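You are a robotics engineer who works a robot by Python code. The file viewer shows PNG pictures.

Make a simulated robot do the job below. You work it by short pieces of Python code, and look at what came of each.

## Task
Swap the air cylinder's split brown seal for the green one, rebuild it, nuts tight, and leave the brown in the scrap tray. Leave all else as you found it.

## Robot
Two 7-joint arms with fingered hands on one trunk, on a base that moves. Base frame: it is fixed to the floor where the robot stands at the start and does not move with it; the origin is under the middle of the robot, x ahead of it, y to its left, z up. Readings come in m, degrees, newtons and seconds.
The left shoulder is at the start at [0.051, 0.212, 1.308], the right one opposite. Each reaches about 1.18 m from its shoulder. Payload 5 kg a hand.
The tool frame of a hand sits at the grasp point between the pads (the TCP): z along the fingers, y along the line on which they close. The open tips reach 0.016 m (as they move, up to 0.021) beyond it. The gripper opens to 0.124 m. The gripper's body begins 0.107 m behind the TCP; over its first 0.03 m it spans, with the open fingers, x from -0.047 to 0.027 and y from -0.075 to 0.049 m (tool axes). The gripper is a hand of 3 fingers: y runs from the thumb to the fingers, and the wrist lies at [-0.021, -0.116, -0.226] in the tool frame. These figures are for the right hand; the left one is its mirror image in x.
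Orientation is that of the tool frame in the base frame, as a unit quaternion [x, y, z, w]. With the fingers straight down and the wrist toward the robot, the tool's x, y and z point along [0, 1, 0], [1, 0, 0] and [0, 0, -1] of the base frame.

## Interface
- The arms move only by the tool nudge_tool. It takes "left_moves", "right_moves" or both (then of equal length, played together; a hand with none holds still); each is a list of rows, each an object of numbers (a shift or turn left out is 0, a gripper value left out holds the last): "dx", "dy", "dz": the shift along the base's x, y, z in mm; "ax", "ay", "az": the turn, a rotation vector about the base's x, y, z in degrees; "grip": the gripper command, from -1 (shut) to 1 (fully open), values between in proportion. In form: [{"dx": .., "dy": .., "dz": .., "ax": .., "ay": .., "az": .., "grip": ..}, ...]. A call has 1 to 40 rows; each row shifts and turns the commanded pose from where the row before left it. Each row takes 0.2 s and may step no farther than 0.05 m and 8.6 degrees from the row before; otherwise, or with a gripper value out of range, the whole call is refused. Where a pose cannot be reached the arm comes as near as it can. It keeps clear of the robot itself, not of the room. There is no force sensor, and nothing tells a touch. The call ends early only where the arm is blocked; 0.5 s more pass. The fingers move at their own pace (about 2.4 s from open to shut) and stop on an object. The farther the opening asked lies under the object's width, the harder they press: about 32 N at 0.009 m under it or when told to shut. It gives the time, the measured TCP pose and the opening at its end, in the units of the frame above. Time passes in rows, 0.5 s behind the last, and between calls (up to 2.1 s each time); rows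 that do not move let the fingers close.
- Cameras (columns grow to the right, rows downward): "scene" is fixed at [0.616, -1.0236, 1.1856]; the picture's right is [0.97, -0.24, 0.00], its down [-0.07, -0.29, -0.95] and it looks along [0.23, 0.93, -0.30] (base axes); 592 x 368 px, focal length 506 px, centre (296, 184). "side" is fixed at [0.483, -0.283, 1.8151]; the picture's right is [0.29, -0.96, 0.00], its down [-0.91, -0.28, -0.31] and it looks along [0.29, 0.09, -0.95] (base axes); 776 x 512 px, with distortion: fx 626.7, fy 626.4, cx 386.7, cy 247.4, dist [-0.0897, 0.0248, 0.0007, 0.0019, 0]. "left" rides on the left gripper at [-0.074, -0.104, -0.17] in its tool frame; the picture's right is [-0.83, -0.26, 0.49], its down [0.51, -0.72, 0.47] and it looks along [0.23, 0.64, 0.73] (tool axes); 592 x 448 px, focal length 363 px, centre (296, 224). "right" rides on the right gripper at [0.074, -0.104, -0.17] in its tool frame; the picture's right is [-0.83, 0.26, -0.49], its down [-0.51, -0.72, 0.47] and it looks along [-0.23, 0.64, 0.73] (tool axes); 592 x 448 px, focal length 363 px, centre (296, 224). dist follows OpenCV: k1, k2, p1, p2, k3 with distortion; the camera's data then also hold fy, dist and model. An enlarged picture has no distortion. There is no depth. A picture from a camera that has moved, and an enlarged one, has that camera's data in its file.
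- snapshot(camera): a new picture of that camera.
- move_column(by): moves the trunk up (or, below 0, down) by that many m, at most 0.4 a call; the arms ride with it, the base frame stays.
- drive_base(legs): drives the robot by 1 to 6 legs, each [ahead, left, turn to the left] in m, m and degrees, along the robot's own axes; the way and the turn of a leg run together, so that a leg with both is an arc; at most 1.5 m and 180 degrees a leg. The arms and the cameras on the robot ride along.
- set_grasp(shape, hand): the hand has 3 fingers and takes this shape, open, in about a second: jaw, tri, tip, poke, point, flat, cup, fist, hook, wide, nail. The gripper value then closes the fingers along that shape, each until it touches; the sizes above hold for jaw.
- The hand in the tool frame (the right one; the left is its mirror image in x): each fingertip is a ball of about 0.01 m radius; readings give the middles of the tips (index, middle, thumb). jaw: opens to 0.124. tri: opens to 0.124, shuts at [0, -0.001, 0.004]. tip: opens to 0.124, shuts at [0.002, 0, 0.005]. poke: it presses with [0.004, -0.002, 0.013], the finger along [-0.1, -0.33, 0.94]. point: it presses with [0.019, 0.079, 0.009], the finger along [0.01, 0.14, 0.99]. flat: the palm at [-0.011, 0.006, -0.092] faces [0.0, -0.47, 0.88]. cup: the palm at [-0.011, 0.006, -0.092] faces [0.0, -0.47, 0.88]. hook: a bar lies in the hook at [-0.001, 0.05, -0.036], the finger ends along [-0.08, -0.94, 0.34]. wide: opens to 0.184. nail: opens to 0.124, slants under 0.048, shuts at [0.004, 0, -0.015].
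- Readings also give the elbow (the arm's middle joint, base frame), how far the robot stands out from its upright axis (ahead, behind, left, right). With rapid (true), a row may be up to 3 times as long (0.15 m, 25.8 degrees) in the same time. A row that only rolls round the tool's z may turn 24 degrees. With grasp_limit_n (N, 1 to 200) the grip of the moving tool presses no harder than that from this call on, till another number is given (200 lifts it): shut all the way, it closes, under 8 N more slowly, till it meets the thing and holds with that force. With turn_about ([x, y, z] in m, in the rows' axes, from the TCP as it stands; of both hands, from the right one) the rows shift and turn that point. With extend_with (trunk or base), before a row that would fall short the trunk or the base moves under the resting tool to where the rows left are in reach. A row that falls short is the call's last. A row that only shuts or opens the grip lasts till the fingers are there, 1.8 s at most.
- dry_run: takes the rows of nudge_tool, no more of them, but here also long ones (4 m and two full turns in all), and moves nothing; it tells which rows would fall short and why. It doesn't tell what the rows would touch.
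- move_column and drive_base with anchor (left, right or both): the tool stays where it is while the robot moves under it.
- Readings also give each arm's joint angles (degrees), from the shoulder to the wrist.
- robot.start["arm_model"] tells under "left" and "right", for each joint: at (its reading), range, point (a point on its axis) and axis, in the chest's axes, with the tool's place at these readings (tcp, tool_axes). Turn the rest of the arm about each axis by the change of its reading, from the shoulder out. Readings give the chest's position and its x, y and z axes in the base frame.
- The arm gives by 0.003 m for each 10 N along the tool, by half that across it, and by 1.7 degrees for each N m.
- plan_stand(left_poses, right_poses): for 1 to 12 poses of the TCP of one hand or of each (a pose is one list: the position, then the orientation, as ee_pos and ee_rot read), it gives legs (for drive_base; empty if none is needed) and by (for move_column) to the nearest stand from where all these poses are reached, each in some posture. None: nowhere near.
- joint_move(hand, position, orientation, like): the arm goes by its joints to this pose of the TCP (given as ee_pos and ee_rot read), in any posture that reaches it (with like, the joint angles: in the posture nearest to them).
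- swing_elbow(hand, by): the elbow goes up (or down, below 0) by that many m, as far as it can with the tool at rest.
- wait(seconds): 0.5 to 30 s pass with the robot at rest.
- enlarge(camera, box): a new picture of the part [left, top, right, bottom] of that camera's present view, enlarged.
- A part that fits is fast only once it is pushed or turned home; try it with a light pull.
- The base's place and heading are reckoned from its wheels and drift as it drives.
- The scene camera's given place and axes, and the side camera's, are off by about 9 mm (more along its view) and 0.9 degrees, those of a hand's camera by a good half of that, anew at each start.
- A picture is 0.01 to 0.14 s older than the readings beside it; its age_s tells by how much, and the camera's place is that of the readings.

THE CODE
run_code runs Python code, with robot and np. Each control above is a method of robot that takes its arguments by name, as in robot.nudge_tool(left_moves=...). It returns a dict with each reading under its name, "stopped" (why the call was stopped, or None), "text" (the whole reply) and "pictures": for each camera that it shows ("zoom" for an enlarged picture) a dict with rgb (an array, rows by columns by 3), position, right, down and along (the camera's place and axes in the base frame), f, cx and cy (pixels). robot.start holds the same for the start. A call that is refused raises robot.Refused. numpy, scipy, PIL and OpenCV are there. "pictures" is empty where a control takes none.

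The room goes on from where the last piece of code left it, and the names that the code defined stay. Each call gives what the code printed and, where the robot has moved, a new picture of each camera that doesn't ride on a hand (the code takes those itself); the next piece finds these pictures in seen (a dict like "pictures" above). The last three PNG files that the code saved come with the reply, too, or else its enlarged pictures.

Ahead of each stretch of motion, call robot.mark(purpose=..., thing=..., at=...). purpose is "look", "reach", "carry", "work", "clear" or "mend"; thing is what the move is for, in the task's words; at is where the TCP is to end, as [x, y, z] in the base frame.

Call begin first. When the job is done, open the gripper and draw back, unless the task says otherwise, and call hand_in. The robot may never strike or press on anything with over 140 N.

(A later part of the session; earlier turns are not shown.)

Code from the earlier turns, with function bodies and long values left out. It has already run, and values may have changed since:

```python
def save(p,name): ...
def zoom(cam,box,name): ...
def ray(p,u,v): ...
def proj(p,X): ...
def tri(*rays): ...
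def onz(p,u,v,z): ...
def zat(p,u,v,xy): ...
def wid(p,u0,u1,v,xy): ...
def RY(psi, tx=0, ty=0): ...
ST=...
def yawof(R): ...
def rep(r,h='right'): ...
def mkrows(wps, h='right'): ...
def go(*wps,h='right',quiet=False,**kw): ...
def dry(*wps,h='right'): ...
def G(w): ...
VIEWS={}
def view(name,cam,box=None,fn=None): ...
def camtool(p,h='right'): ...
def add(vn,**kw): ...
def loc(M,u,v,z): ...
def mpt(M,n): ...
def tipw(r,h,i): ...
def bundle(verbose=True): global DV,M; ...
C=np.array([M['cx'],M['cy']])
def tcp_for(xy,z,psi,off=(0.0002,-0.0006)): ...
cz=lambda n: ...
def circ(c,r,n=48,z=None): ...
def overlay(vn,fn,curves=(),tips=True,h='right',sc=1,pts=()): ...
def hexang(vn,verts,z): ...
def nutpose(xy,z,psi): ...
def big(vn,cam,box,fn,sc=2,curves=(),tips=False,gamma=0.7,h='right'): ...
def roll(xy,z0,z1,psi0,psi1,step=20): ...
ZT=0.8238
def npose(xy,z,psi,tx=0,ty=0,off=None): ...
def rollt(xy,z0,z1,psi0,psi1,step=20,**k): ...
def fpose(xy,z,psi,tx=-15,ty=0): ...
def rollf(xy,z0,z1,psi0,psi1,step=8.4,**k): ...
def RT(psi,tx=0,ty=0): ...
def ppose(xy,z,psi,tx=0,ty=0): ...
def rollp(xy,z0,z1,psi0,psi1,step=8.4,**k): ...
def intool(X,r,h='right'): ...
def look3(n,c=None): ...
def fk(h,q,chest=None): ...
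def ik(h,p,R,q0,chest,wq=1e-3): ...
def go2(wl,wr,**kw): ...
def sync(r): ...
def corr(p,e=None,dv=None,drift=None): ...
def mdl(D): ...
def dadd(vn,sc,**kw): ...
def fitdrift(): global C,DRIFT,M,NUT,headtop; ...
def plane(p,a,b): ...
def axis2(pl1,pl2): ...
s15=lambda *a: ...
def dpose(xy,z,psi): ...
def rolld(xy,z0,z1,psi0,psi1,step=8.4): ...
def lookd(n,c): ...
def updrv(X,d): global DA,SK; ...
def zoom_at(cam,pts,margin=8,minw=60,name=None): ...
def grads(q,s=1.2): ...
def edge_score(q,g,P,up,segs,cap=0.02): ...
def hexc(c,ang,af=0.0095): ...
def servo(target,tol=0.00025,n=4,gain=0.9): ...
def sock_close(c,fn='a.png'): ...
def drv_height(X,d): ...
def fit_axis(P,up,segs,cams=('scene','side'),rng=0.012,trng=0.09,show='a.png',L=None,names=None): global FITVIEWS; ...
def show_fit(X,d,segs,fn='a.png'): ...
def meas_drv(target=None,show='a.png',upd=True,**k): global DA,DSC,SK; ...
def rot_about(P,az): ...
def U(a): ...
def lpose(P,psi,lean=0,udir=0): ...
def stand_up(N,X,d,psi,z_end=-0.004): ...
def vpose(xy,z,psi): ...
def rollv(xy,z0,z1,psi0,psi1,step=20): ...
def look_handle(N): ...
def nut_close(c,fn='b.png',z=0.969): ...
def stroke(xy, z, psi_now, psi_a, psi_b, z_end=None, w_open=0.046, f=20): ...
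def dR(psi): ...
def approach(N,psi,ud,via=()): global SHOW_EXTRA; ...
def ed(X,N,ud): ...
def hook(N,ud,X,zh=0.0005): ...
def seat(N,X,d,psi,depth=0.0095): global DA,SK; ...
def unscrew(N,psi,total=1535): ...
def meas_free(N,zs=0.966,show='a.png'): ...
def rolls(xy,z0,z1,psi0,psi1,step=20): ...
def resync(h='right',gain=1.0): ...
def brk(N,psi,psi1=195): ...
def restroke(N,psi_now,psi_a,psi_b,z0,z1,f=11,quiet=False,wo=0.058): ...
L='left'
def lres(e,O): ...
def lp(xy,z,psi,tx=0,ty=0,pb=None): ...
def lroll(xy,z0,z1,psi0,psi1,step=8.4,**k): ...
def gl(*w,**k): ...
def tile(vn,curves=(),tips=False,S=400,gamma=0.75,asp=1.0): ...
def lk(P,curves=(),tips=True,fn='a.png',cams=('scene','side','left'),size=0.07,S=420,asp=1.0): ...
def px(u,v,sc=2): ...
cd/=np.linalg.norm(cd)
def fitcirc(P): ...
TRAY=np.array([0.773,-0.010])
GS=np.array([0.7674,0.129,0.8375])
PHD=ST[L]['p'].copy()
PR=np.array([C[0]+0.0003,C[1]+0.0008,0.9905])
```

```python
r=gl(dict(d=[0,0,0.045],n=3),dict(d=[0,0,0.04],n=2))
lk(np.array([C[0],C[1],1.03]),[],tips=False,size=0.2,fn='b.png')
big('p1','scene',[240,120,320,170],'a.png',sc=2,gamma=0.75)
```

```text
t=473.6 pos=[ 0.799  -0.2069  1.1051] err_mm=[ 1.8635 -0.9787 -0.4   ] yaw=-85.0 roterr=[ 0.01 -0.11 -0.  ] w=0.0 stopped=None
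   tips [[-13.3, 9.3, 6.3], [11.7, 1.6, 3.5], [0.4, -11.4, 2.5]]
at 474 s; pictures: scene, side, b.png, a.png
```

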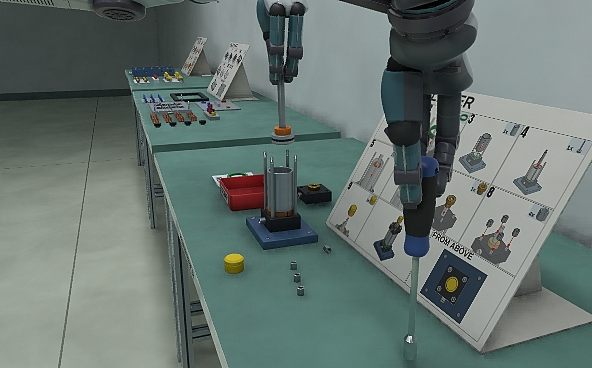

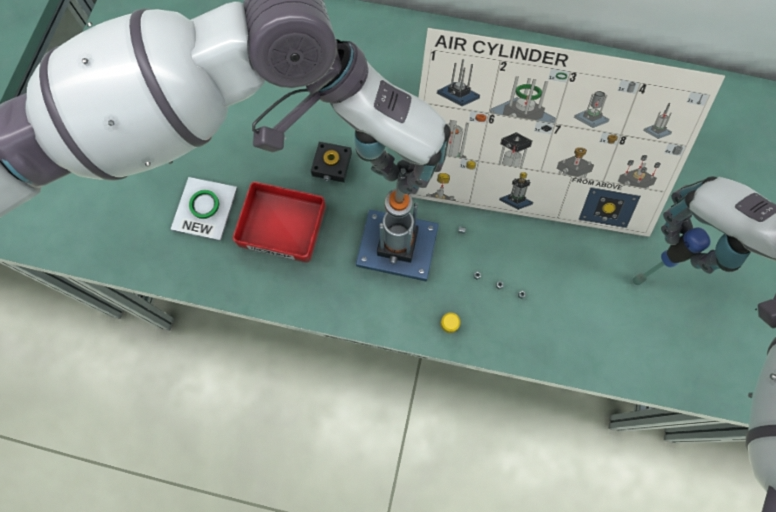

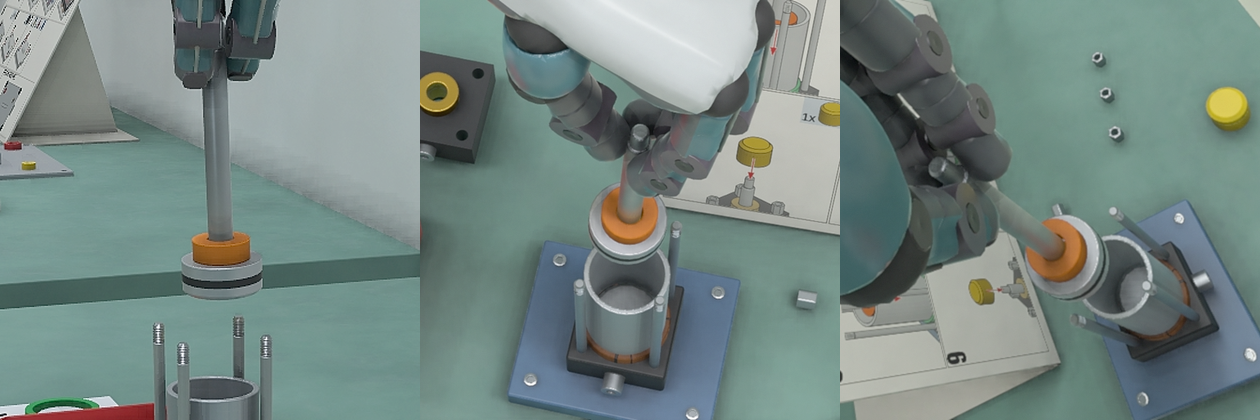

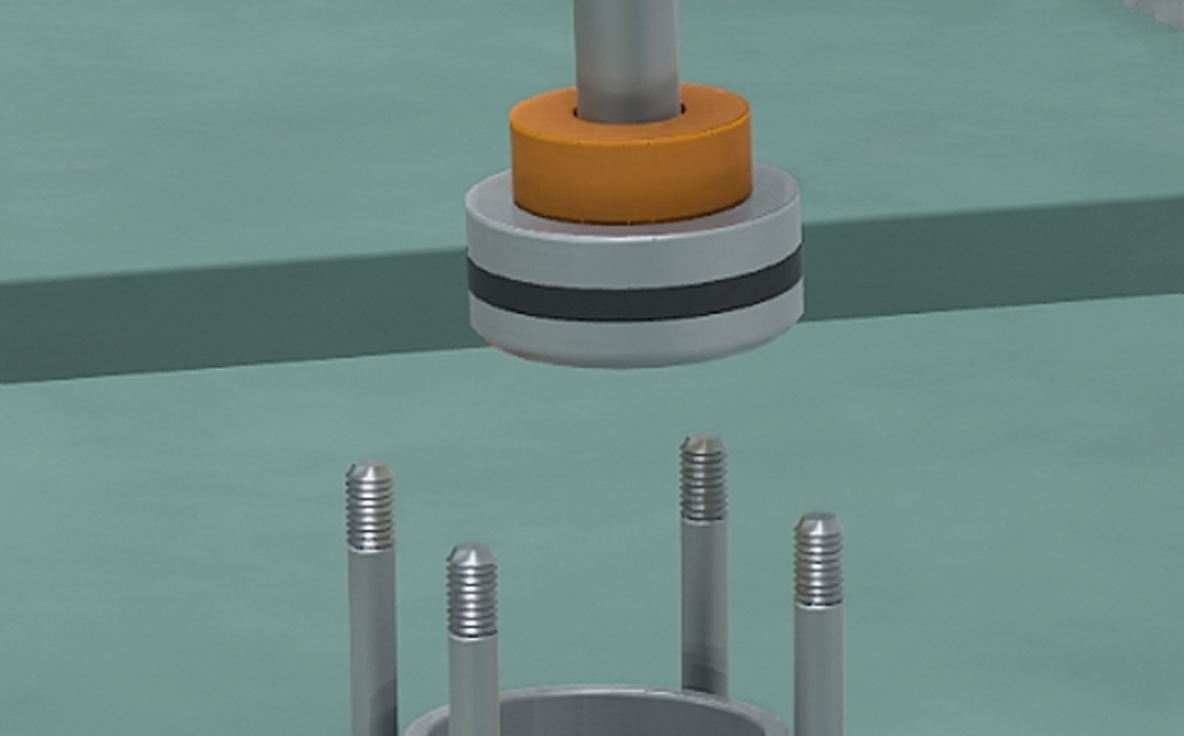

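```python
q=cz('p1'); b=zat(q,*px(636,368),np.array(C[:2])+[0.003,0]+cd*0.017); print(b, wid(q,px(467,0)[0],px(803,0)[0],140,C[:2]))
hp=ST[L]['p'][2]-b[2]; print(hp)
PPS=np.array([0.905,0.05,ZT+hp])
r=gl(dict(p=[0.825,-0.14,1.105],v=25),dict(p=[0.89,0.01,1.04],v=32),dict(p=PPS+[0,0,0.03],v=28),dict(p=PPS+[0,0,0.008],n=2),dict(p=PPS+[0,0,0.0005],n=2))
lk(np.r_[PPS[:2],ZT+0.02],[circ([PPS[0],PPS[1],ZT],0.017)],tips=False,size=0.11)
```

```text
[ 0.7984 -0.2238  0.9901] 0.03894868323727825
0.11540005636549133
t=477.0 pos=[0.9044 0.0503 0.9401] err_mm=[-0.6     0.3     0.3999] yaw=-85.0 roterr=[ 0.  0. -0.] w=0.0 stopped=None
   tips [[-13.3, 9.3, 6.3], [11.7, 1.6, 3.5], [0.0, -11.0, 3.3]]
at 477 s; pictures: scene, side, a.png
```

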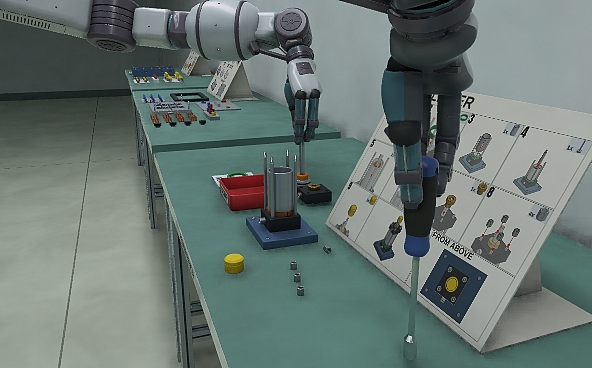

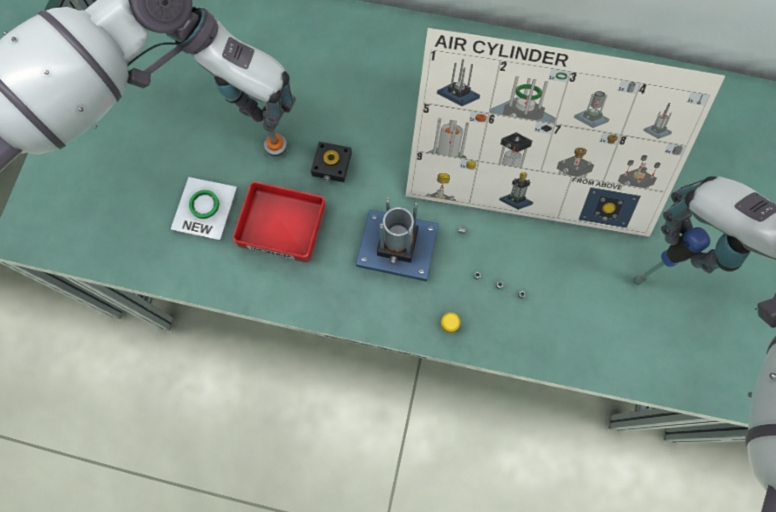

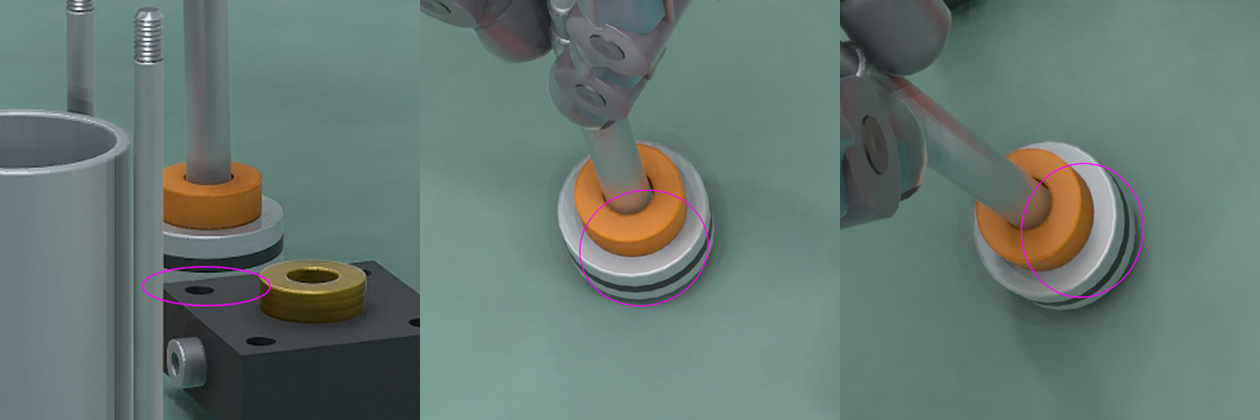

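```python
hb=zat(cz('p1'),*px(629,112),np.array(C[:2])+[0.003,0])[2]-0.9901; print(hb)
def tpx(cam,u,v,S=420,asp=1.0,i=0):
    H,W=VIEWS['k_'+cam]['rgb'].shape[:2]; hw=min(W/2,H/2*asp); u=u-i*int(S*2*hw/H); return (int(W/2-hw)+(u+0.5)*H/S-0.5,(v+0.5)*H/S-0.5)
def tray_(cam,u,v,i,**k): return ray(cz('k_'+cam),*tpx(cam,u,v,i=i,**k))
X,e=tri(tray_('scene',208,178,0),tray_('side',629,196,1)); print(X,e,'gap mm',(X[2]-hb-ZT)*1000)
```

```text
0.026292563527960944
[0.9049 0.0484 0.854 ] [0.1, 0.1] gap mm 3.920943360922302
at 477 s; pictures: none, as the robot has not moved
```

```python
r=gl(dict(d=[0,0,-0.004],n=2),dict(n=1),dict(g=G(0.036))); PPS=ST[L]['p'].copy()
lk(np.r_[PPS[:2],ZT+0.02],[circ([PPS[0],PPS[1],ZT],0.017)],tips=False,size=0.11)
big('b1','side',[365,195,430,260],'b.png',sc=2,gamma=0.7)
```

```text
t=478.6 pos=[0.9053 0.0497 0.9357] err_mm=[ 0.3    -0.3    -0.0001] yaw=-85.0 roterr=[ 0.01 -0.11 -0.  ] w=0.0354 stopped=None
   tips [[-12.3, 28.0, 4.6], [11.3, 27.9, 4.4], [-0.4, -28.7, 4.3]]
at 479 s; pictures: scene, side, a.png, b.png
```

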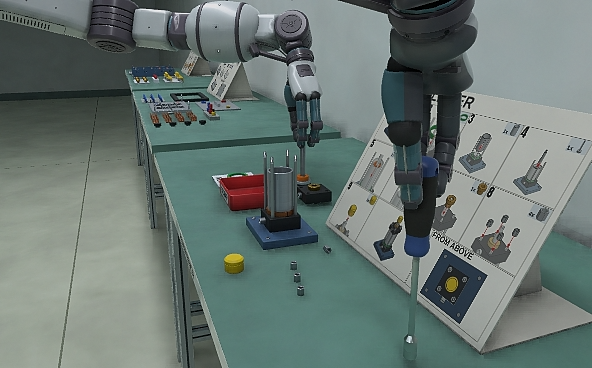

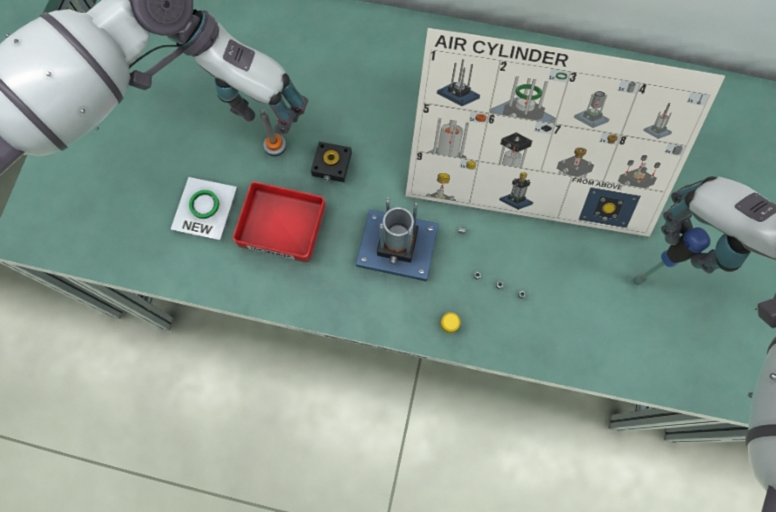

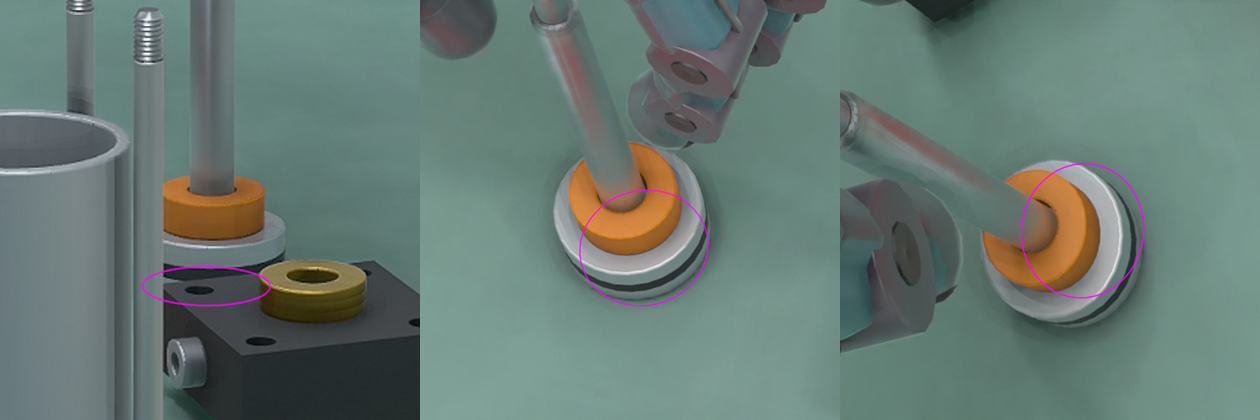

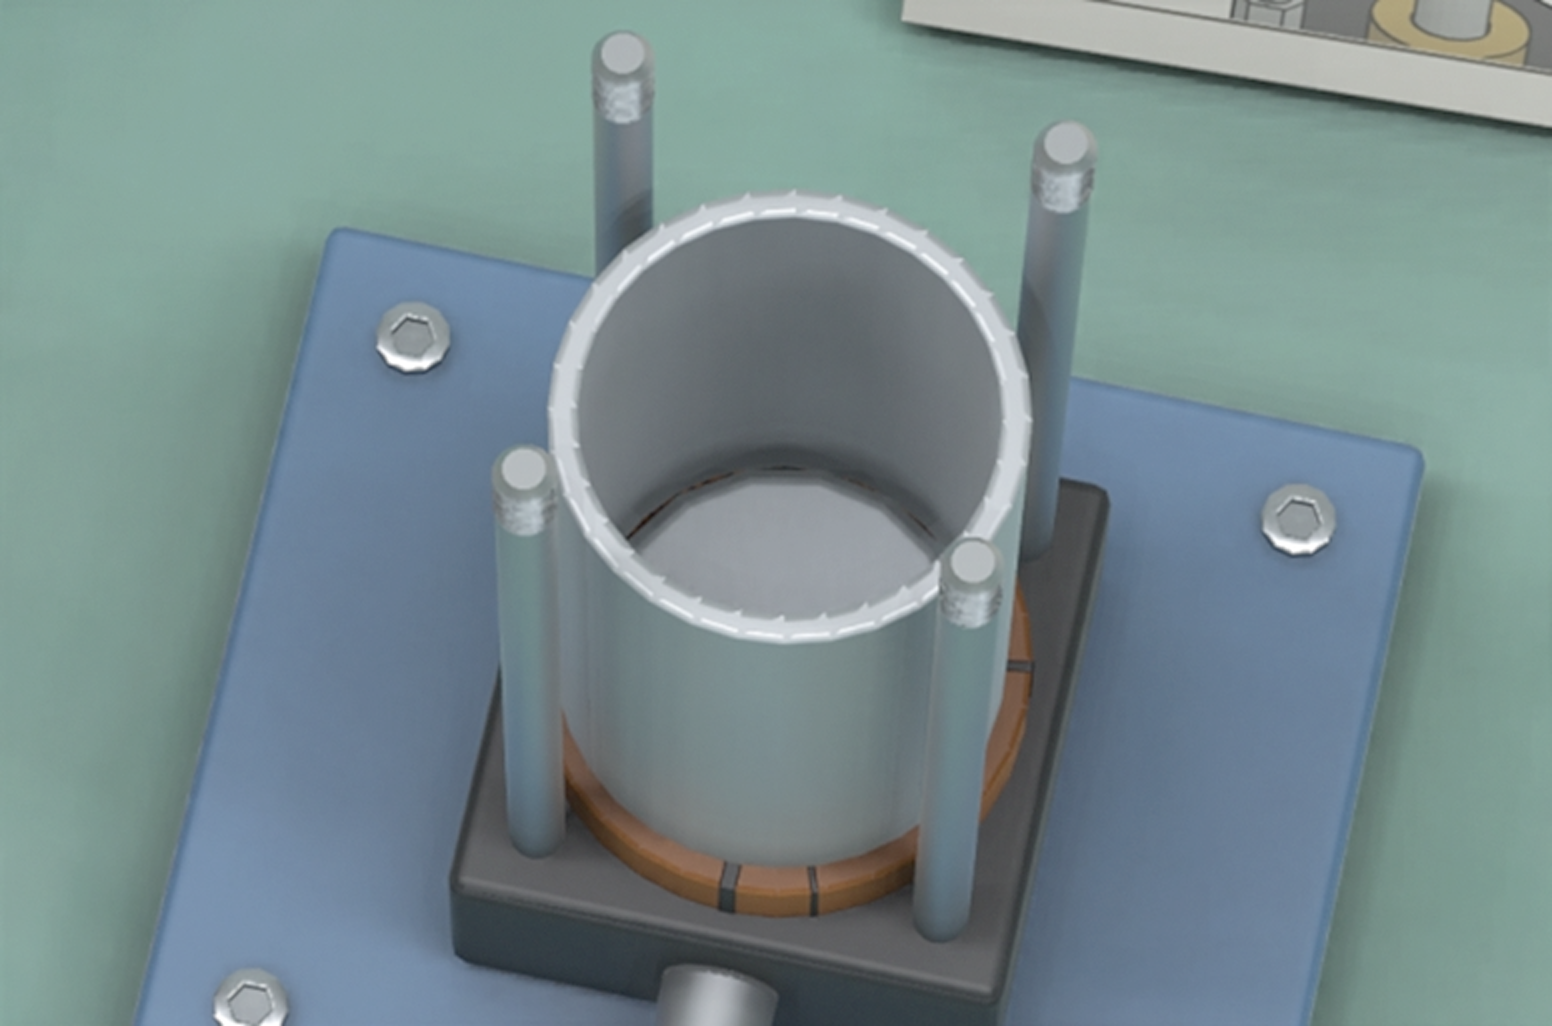

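```python
PBL=np.array([-0.0012,-0.001,0.0045]); PS=M['yaw']; TY=-50
PBR=np.array([0.895,0.17])
dry(dict(d=[0,0,0.05]),lp([0.80,-0.12],1.02,PS,0,TY),lp(C,0.93,PS,0,TY),lp(C,1.04,PS,0,TY),lp(PBR,1.04,PS,0,TY),lp(PBR,0.883,PS,0,TY),lp([0.8,-0.12],1.0,PS,0,TY),lp(C,0.871,PS,0,TY),lp(C,0.99,PS,0,TY),lp(TRAY,0.90,PS,0,TY),lp(GS,0.84,PS,0,TY),h=L)
big('b2','scene',[250,195,320,239],'a.png',sc=2,gamma=0.65)
```

```text
every row is in reach
left fingertips at the last pose, as now bent (base frame): [[0.797, 0.125, 0.848], [0.795, 0.14, 0.83], [0.739, 0.128, 0.84]]
at 479 s; pictures: scene, side, a.png
```

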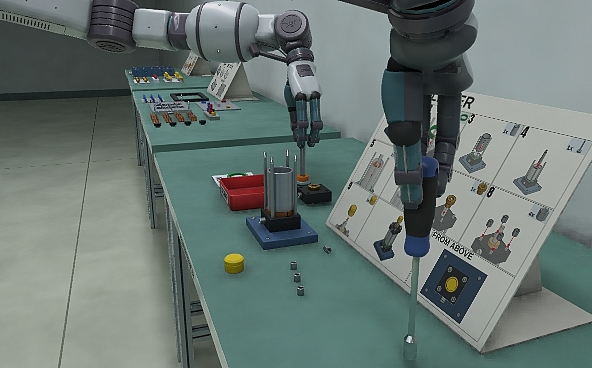

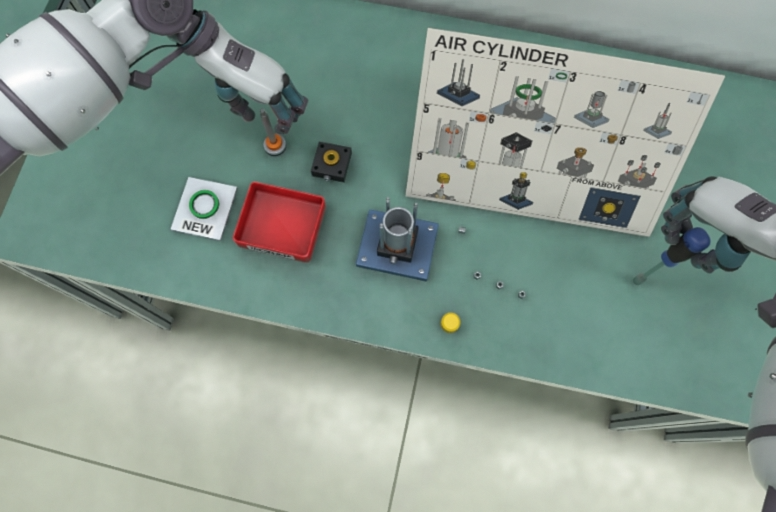

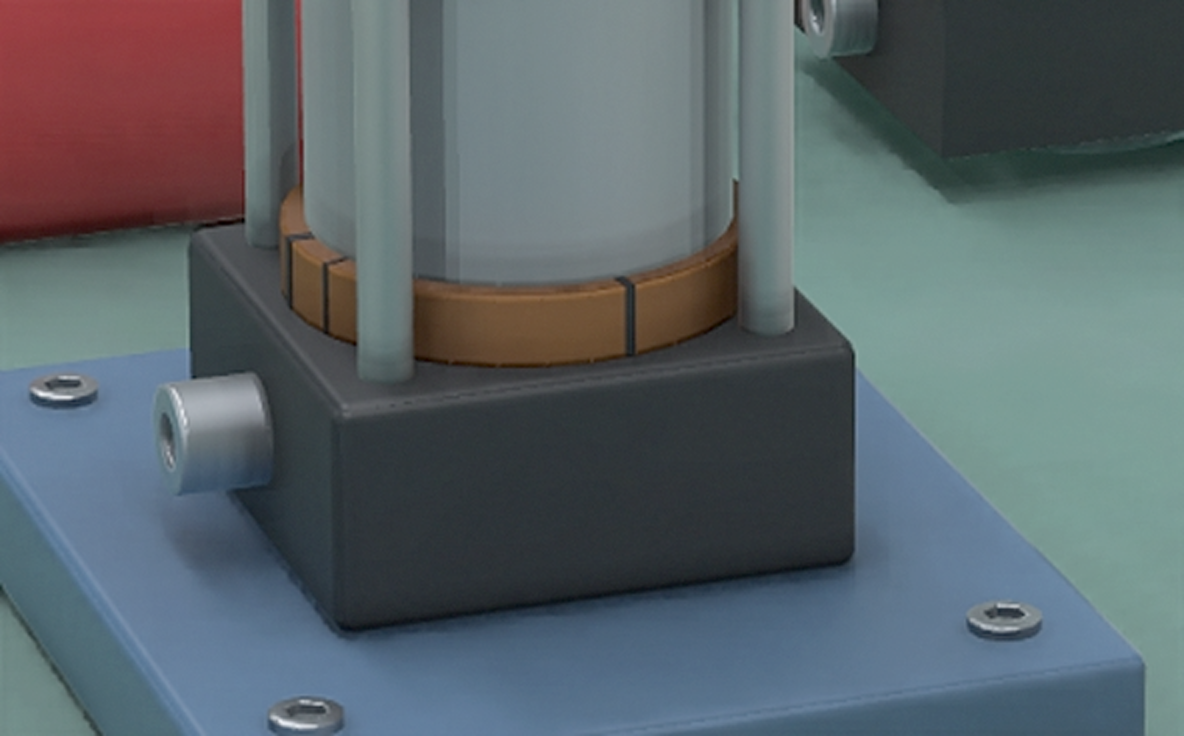

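```python
robot.mark(purpose='reach',thing='barrel',at=lp(C,0.930,PS,0,TY)['p'].tolist())
r=gl(dict(d=[0,0,0.05],n=2),dict(p=[0.86,-0.05,1.03],R=RT(-48,0,-22),g=1),dict(**lp(C,1.005,PS,0,TY)))
r=robot.set_grasp(shape='tip',hand='left'); ST[L]['g']=1; rep(r,L)
lk(np.array([C[0],C[1]+0.01,1.0]),[],tips=True,size=0.18)
```

```text
t=482.2 pos=[ 0.7972 -0.2032  1.0087] err_mm=[-0.2616 -0.7688  1.7267] yaw=5.3 roterr=[0.17 0.05 0.21] w=0.1157 stopped=None
   tips [[-11.3, 72.2, 4.1], [12.4, 72.4, 5.2], [-0.3, -72.6, 1.5]]
t=483.2 pos=[ 0.7991 -0.2033  1.0087] err_mm=[ 1.6384 -0.8688  1.7267] yaw=5.2 roterr=[0.09 0.26 0.11] w=0.1092 stopped=None
   tips [[-0.5, 72.1, 2.5], [13.8, -3.9, -51.1], [-0.3, -72.6, 1.5]]
at 485 s; pictures: scene, side, a.png
```

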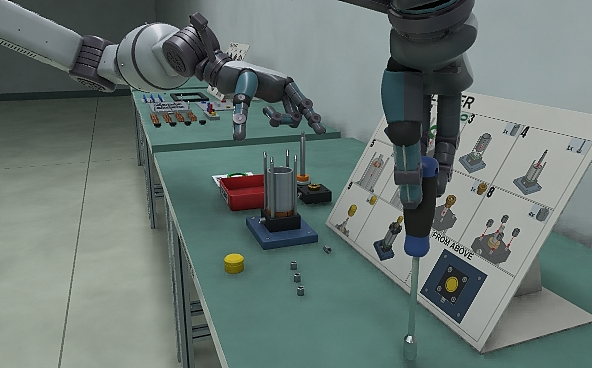

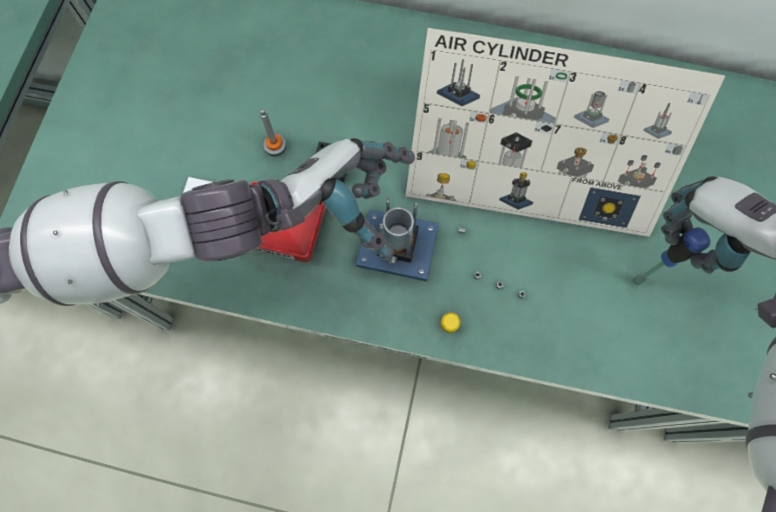

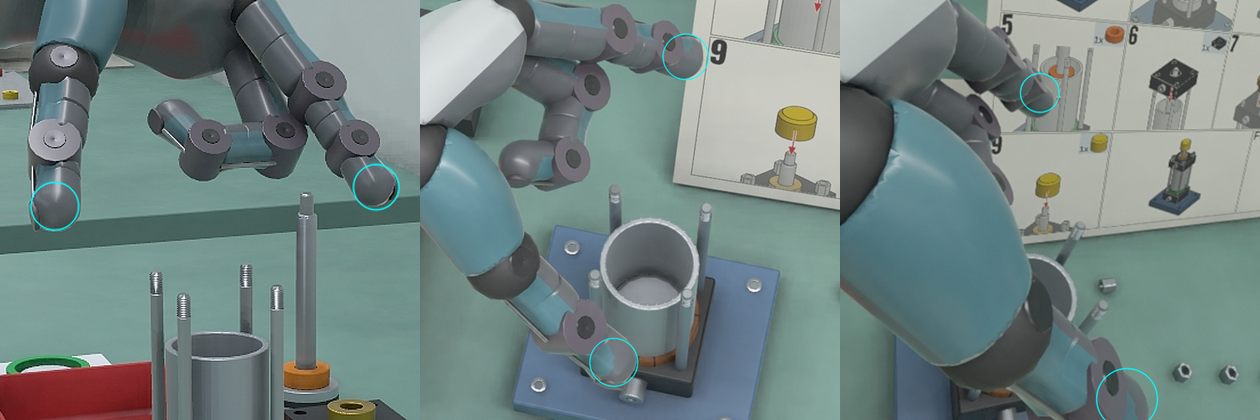

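```python
def tolocal(P): 
    d=np.array(P)-np.r_[C[:2],0]; return np.array([d@U(M['yaw']),d@U(M['yaw']+90),P[2]])
for nm,a,b in [('DIP face',(208,135),(572,158)),('PIP face',(286,130),(591,86)),('tip',(170,116),(519,160)),('index DIP',(358,136),(669,45)),('thumb IP',(55,138),(585,326))]:
    X,e=tri(tray_('scene',*a,0),tray_('side',*b,1)); print(nm,(tolocal(X)-[0,0,1.005])*1000,e, (ST[L]['R'].inv().apply(X-ST[L]['p'])*1000).round(1))
```

```text
DIP face [ 8.2902 36.6363 22.9502] [0.1, 0.1] [  4.8   7.3 -38.3]
PIP face [43.6549 35.8285 22.9366] [1.2, 1.2] [  4.3  42.7 -37.7]
tip [-1.5571 57.5914 29.2419] [1.4, 1.4] [ 13.4  -2.6 -58.4]
index DIP [68.1646  7.4191 23.8863] [0.3, 0.3] [-14.7  67.2 -16.5]
thumb IP [-65.8024  14.4345  29.5431] [0.1, 0.1] [-14.6 -66.8 -25.5]
at 485 s; pictures: none, as the robot has not moved
```

```python
ZG=0.928
r=gl(dict(**lp(C,0.985,PS,0,TY),g=G(0.064)),dict(**lp(C,ZG+0.01,PS,0,TY),n=4),dict(**lp(C,ZG,PS,0,TY),n=2))
lk(np.array([C[0],C[1],ZG]),[circ([C[0],C[1],ZG],0.0227),np.array([loc(M,-0.05,0,ZG),loc(M,0.05,0,ZG)])],tips=True,size=0.12)
```

```text
t=488.7 pos=[ 0.7975 -0.2027  0.9315] err_mm=[ 0.0384 -0.2688  1.5267] yaw=5.1 roterr=[0.2  0.16 0.07] w=0.0643 stopped=None
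   tips [[-0.3, 41.9, 4.8], [13.0, -3.1, -57.2], [-0.1, -42.8, 3.9]]
at 489 s; pictures: scene, side, a.png
```

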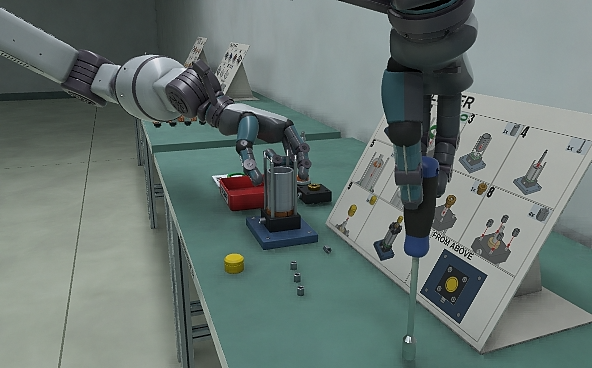

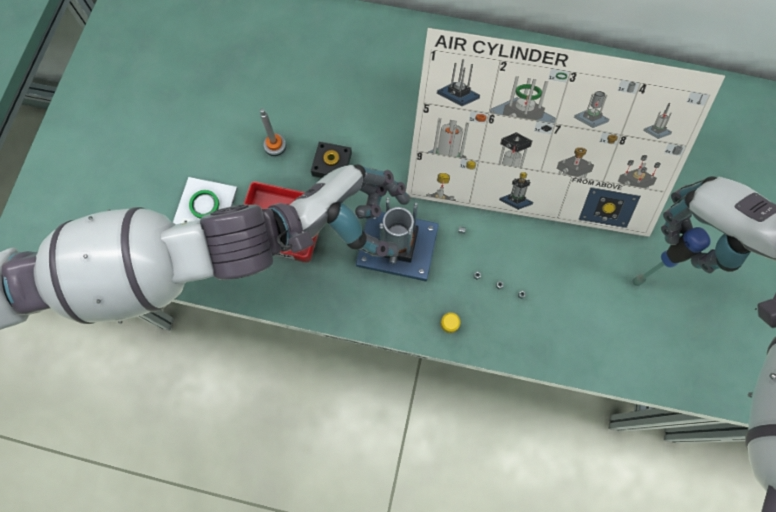

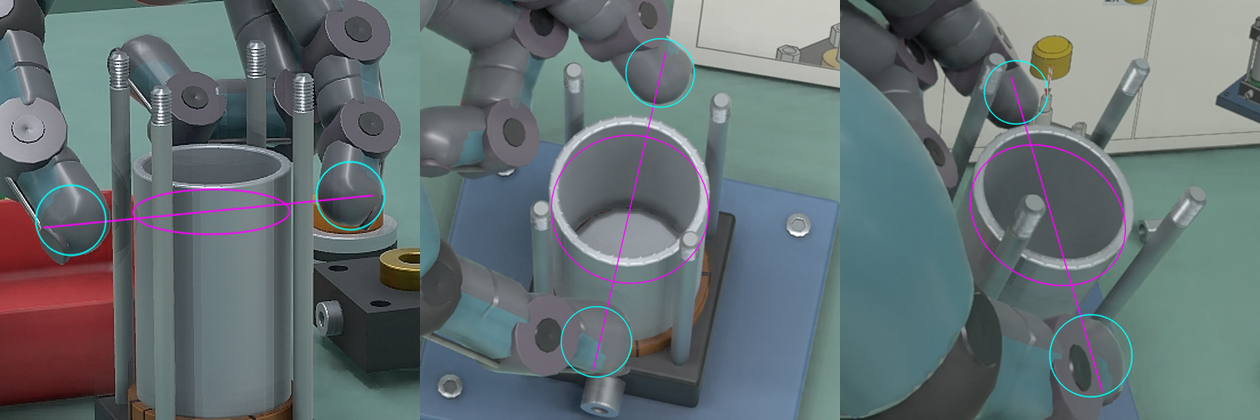

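```python
robot.mark(purpose='carry',thing='barrel',at=lp(PBR,0.881,PS,0,TY)['p'].tolist())
r=gl(dict(d=[0,-0.0007,0]),dict(g=-1),dict(d=[0,0,0.003]),dict(d=[0,0,0.017],n=3),grasp_limit_n=9)
lk(np.array([C[0],C[1],0.915]),[],tips=False,size=0.14)
```

```text
t=491.1 pos=[ 0.7973 -0.2023  0.9494] err_mm=[-0.1616  0.8312 -0.5733] yaw=5.3 roterr=[0.2  0.23 0.22] w=0.0422 stopped=None
   tips [[-2.3, 28.7, 4.8], [13.1, -3.5, -68.8], [0.0, -33.1, 4.4]]
at 491 s; pictures: scene, side, a.png
```

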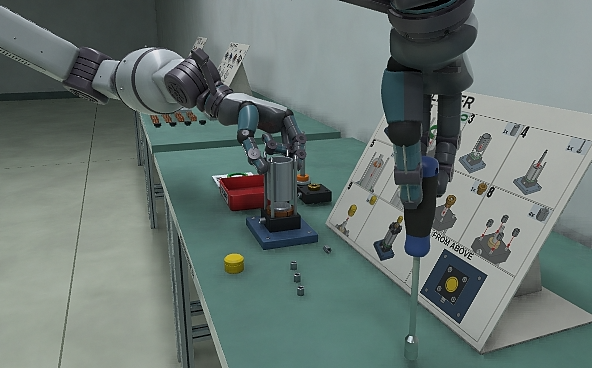

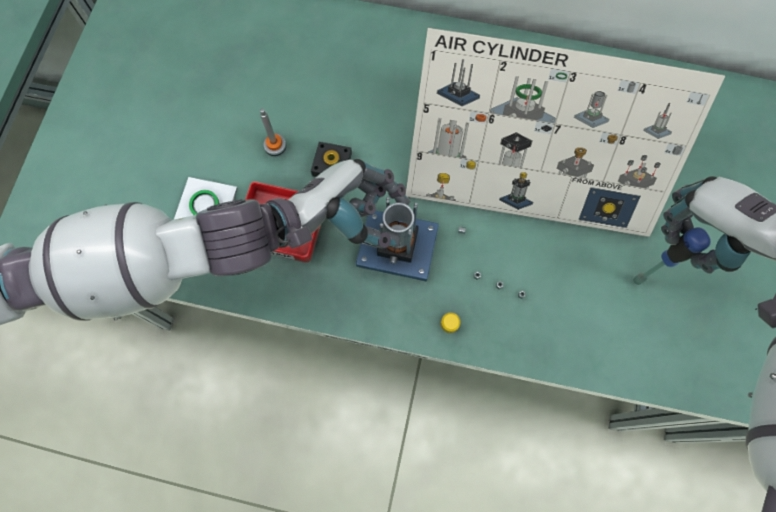

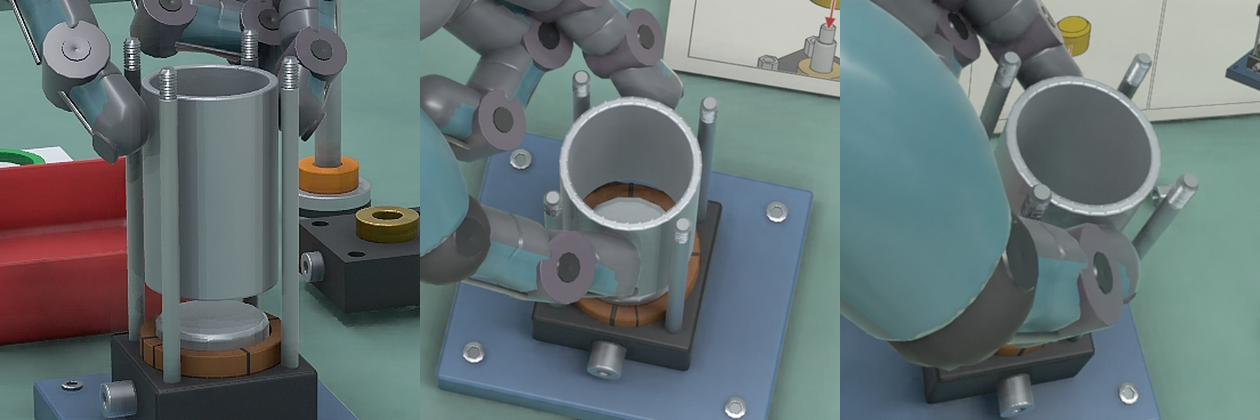

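```python
Rb=ST[L]['R']; zb=ZT+(ZG-0.871)
r=gl(dict(d=[0,0,0.094],v=20),dict(**lp([0.815,-0.10],1.045,PS,0,TY),v=30),dict(**lp([0.875,0.13],0.99,PS,0,TY)),dict(**lp(PBR,zb+0.03,PS,0,TY),v=30),dict(**lp(PBR,zb+0.003,PS,0,TY),n=3))
lk(np.r_[PBR,ZT+0.035],[circ([PBR[0],PBR[1],ZT],0.0227),circ([PBR[0],PBR[1],ZT+0.0704],0.0227)],tips=False,size=0.12)
big('c1','scene',[250,195,320,239],'b.png',sc=2,gamma=0.65); big('c2','side',[365,215,430,265],'c.png',sc=2,gamma=0.65)
```

```text
t=496.2 pos=[0.8961 0.1735 0.8853] err_mm=[ 0.4749 -0.7901 -0.4733] yaw=5.2 roterr=[0.28 0.09 0.11] w=0.0428 stopped=None
   tips [[-2.3, 28.7, 4.8], [13.0, -2.8, -70.3], [0.3, -32.1, 2.7]]
at 496 s; pictures: scene, side, a.png, b.png, c.png
```

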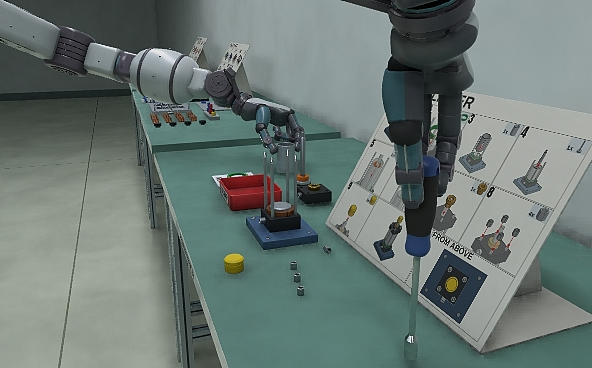

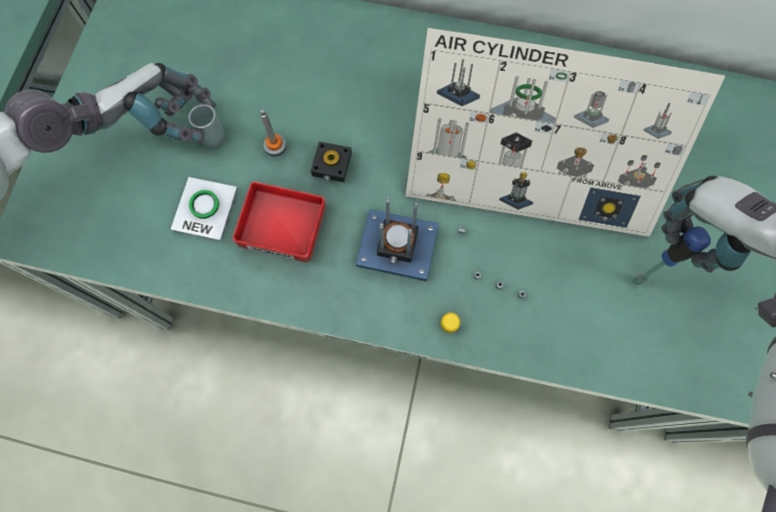

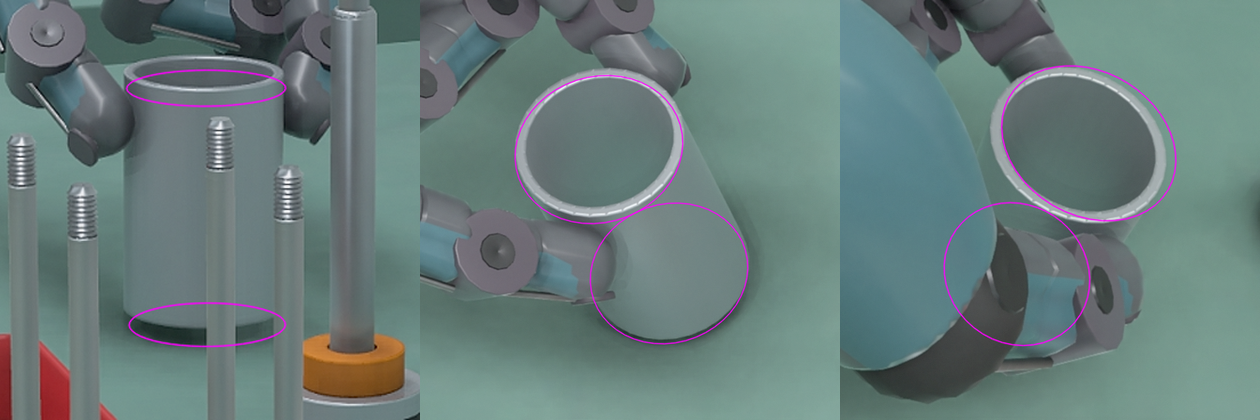

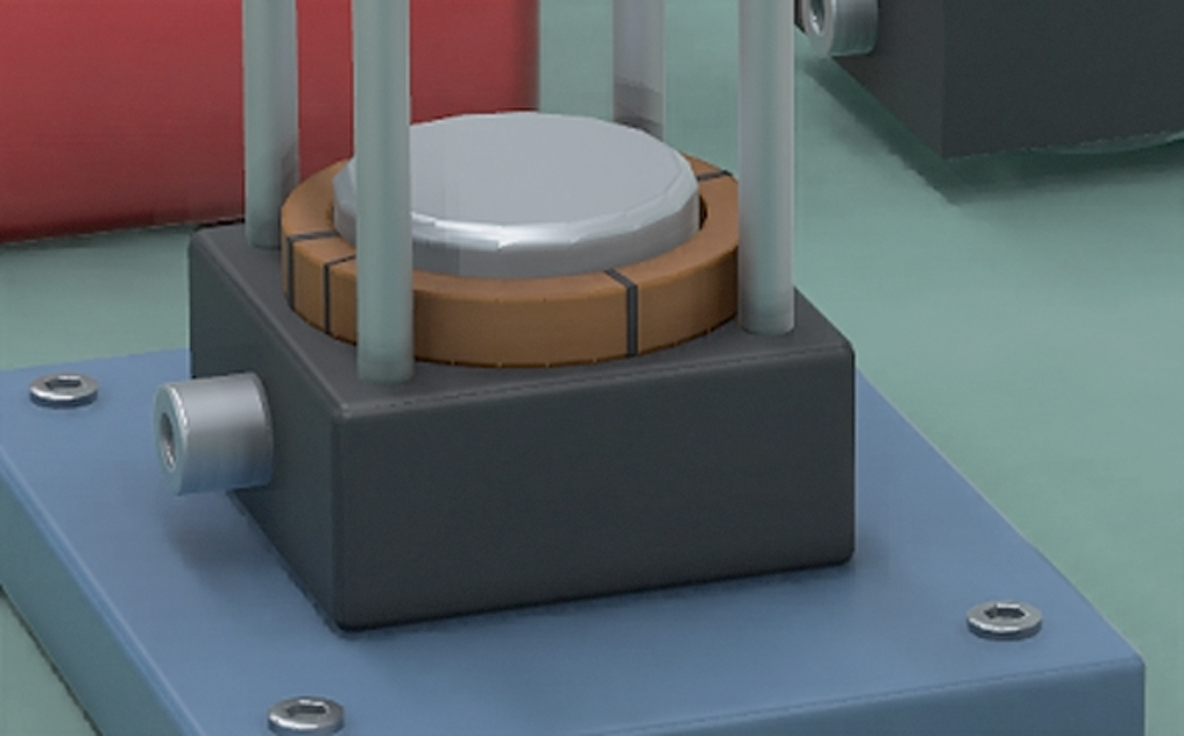

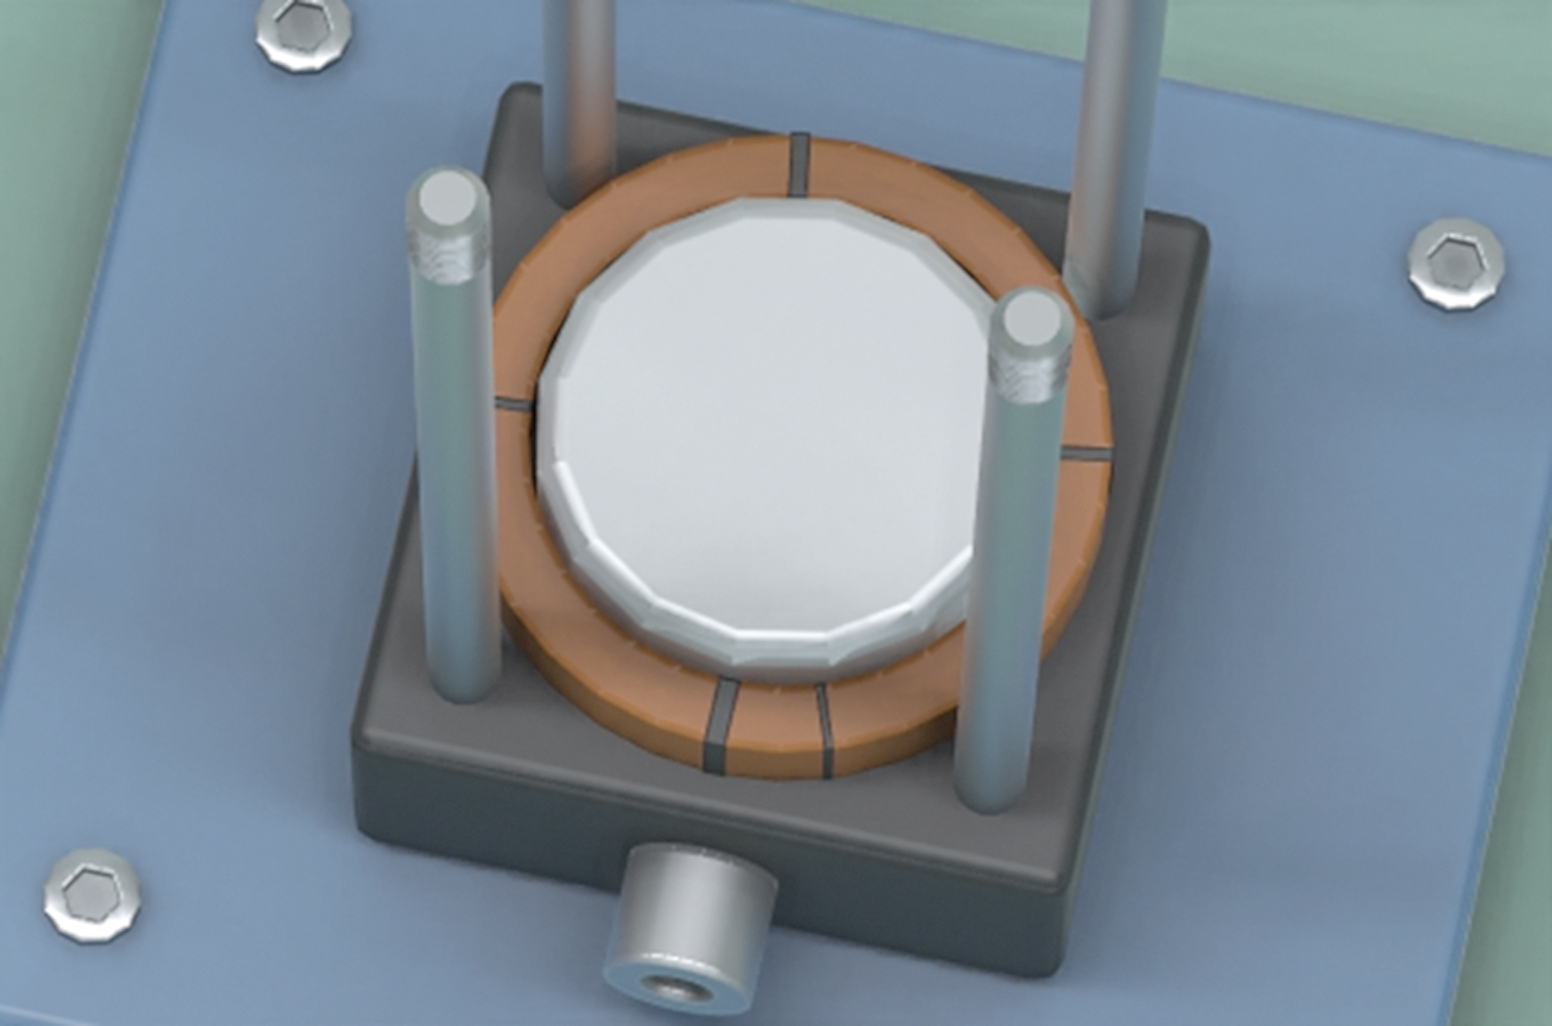

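```python
r=gl(dict(d=[0,0,-0.0044],n=2),dict(n=1),dict(g=G(0.066))); PBRp=ST[L]['p'].copy()
lk(np.r_[PBR,ZT+0.035],[circ([PBR[0],PBR[1],ZT],0.0227),circ([PBR[0],PBR[1],ZT+0.0704],0.0227)],tips=False,size=0.12)
qa=cz('c1'); qb=cz('c2')
for nm,a,b in [('crack top',(631,286),(1113,456)),('crack front top',(326,264),(827,749)),('crack front bot',(327,333),(829,777)),('block FR',(343,410),(1060,883)),('block BR',(848,343),(1200,222)),('block FL',(197,230),(360,737)),('spigot centre',(516,168),(783,425))]:
    X,e=tri(ray(qa,*px(*a)),ray(qb,*px(*b))); print(nm,(tolocal(X)*1000).round(2),e)
print('spigot',wid(qa,px(333,0)[0],px(699,0)[0],100,C[:2]), 'seal ID', wid(qa,px(331,0)[0],px(706,0)[0],105,C[:2]))
```

```text
t=498.2 pos=[0.896  0.175  0.8815] err_mm=[0.3749 0.7099 0.1267] yaw=5.2 roterr=[0.16 0.19 0.15] w=0.0647 stopped=None
   tips [[0.2, 41.8, 4.9], [13.1, -4.6, -57.9], [-0.4, -43.7, 4.2]]
crack top [  4.58 -25.23 872.12] [0.1, 0.1]
crack front top [-23.51  -8.48 872.07] [0.1, 0.1]
crack front bot [-23.46  -8.71 864.48] [0.1, 0.1]
block FR [-27.58 -28.   863.43] [0.1, 0.1]
block BR [ 27.84 -27.72 863.84] [0.1, 0.1]
block FL [-27.68  27.66 863.79] [0.1, 0.1]
spigot centre [  0.01   0.06 877.06] [0.1, 0.1]
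spigot 0.0389151410904162 seal ID 0.03988668104997736
at 498 s; pictures: scene, side, a.png
```

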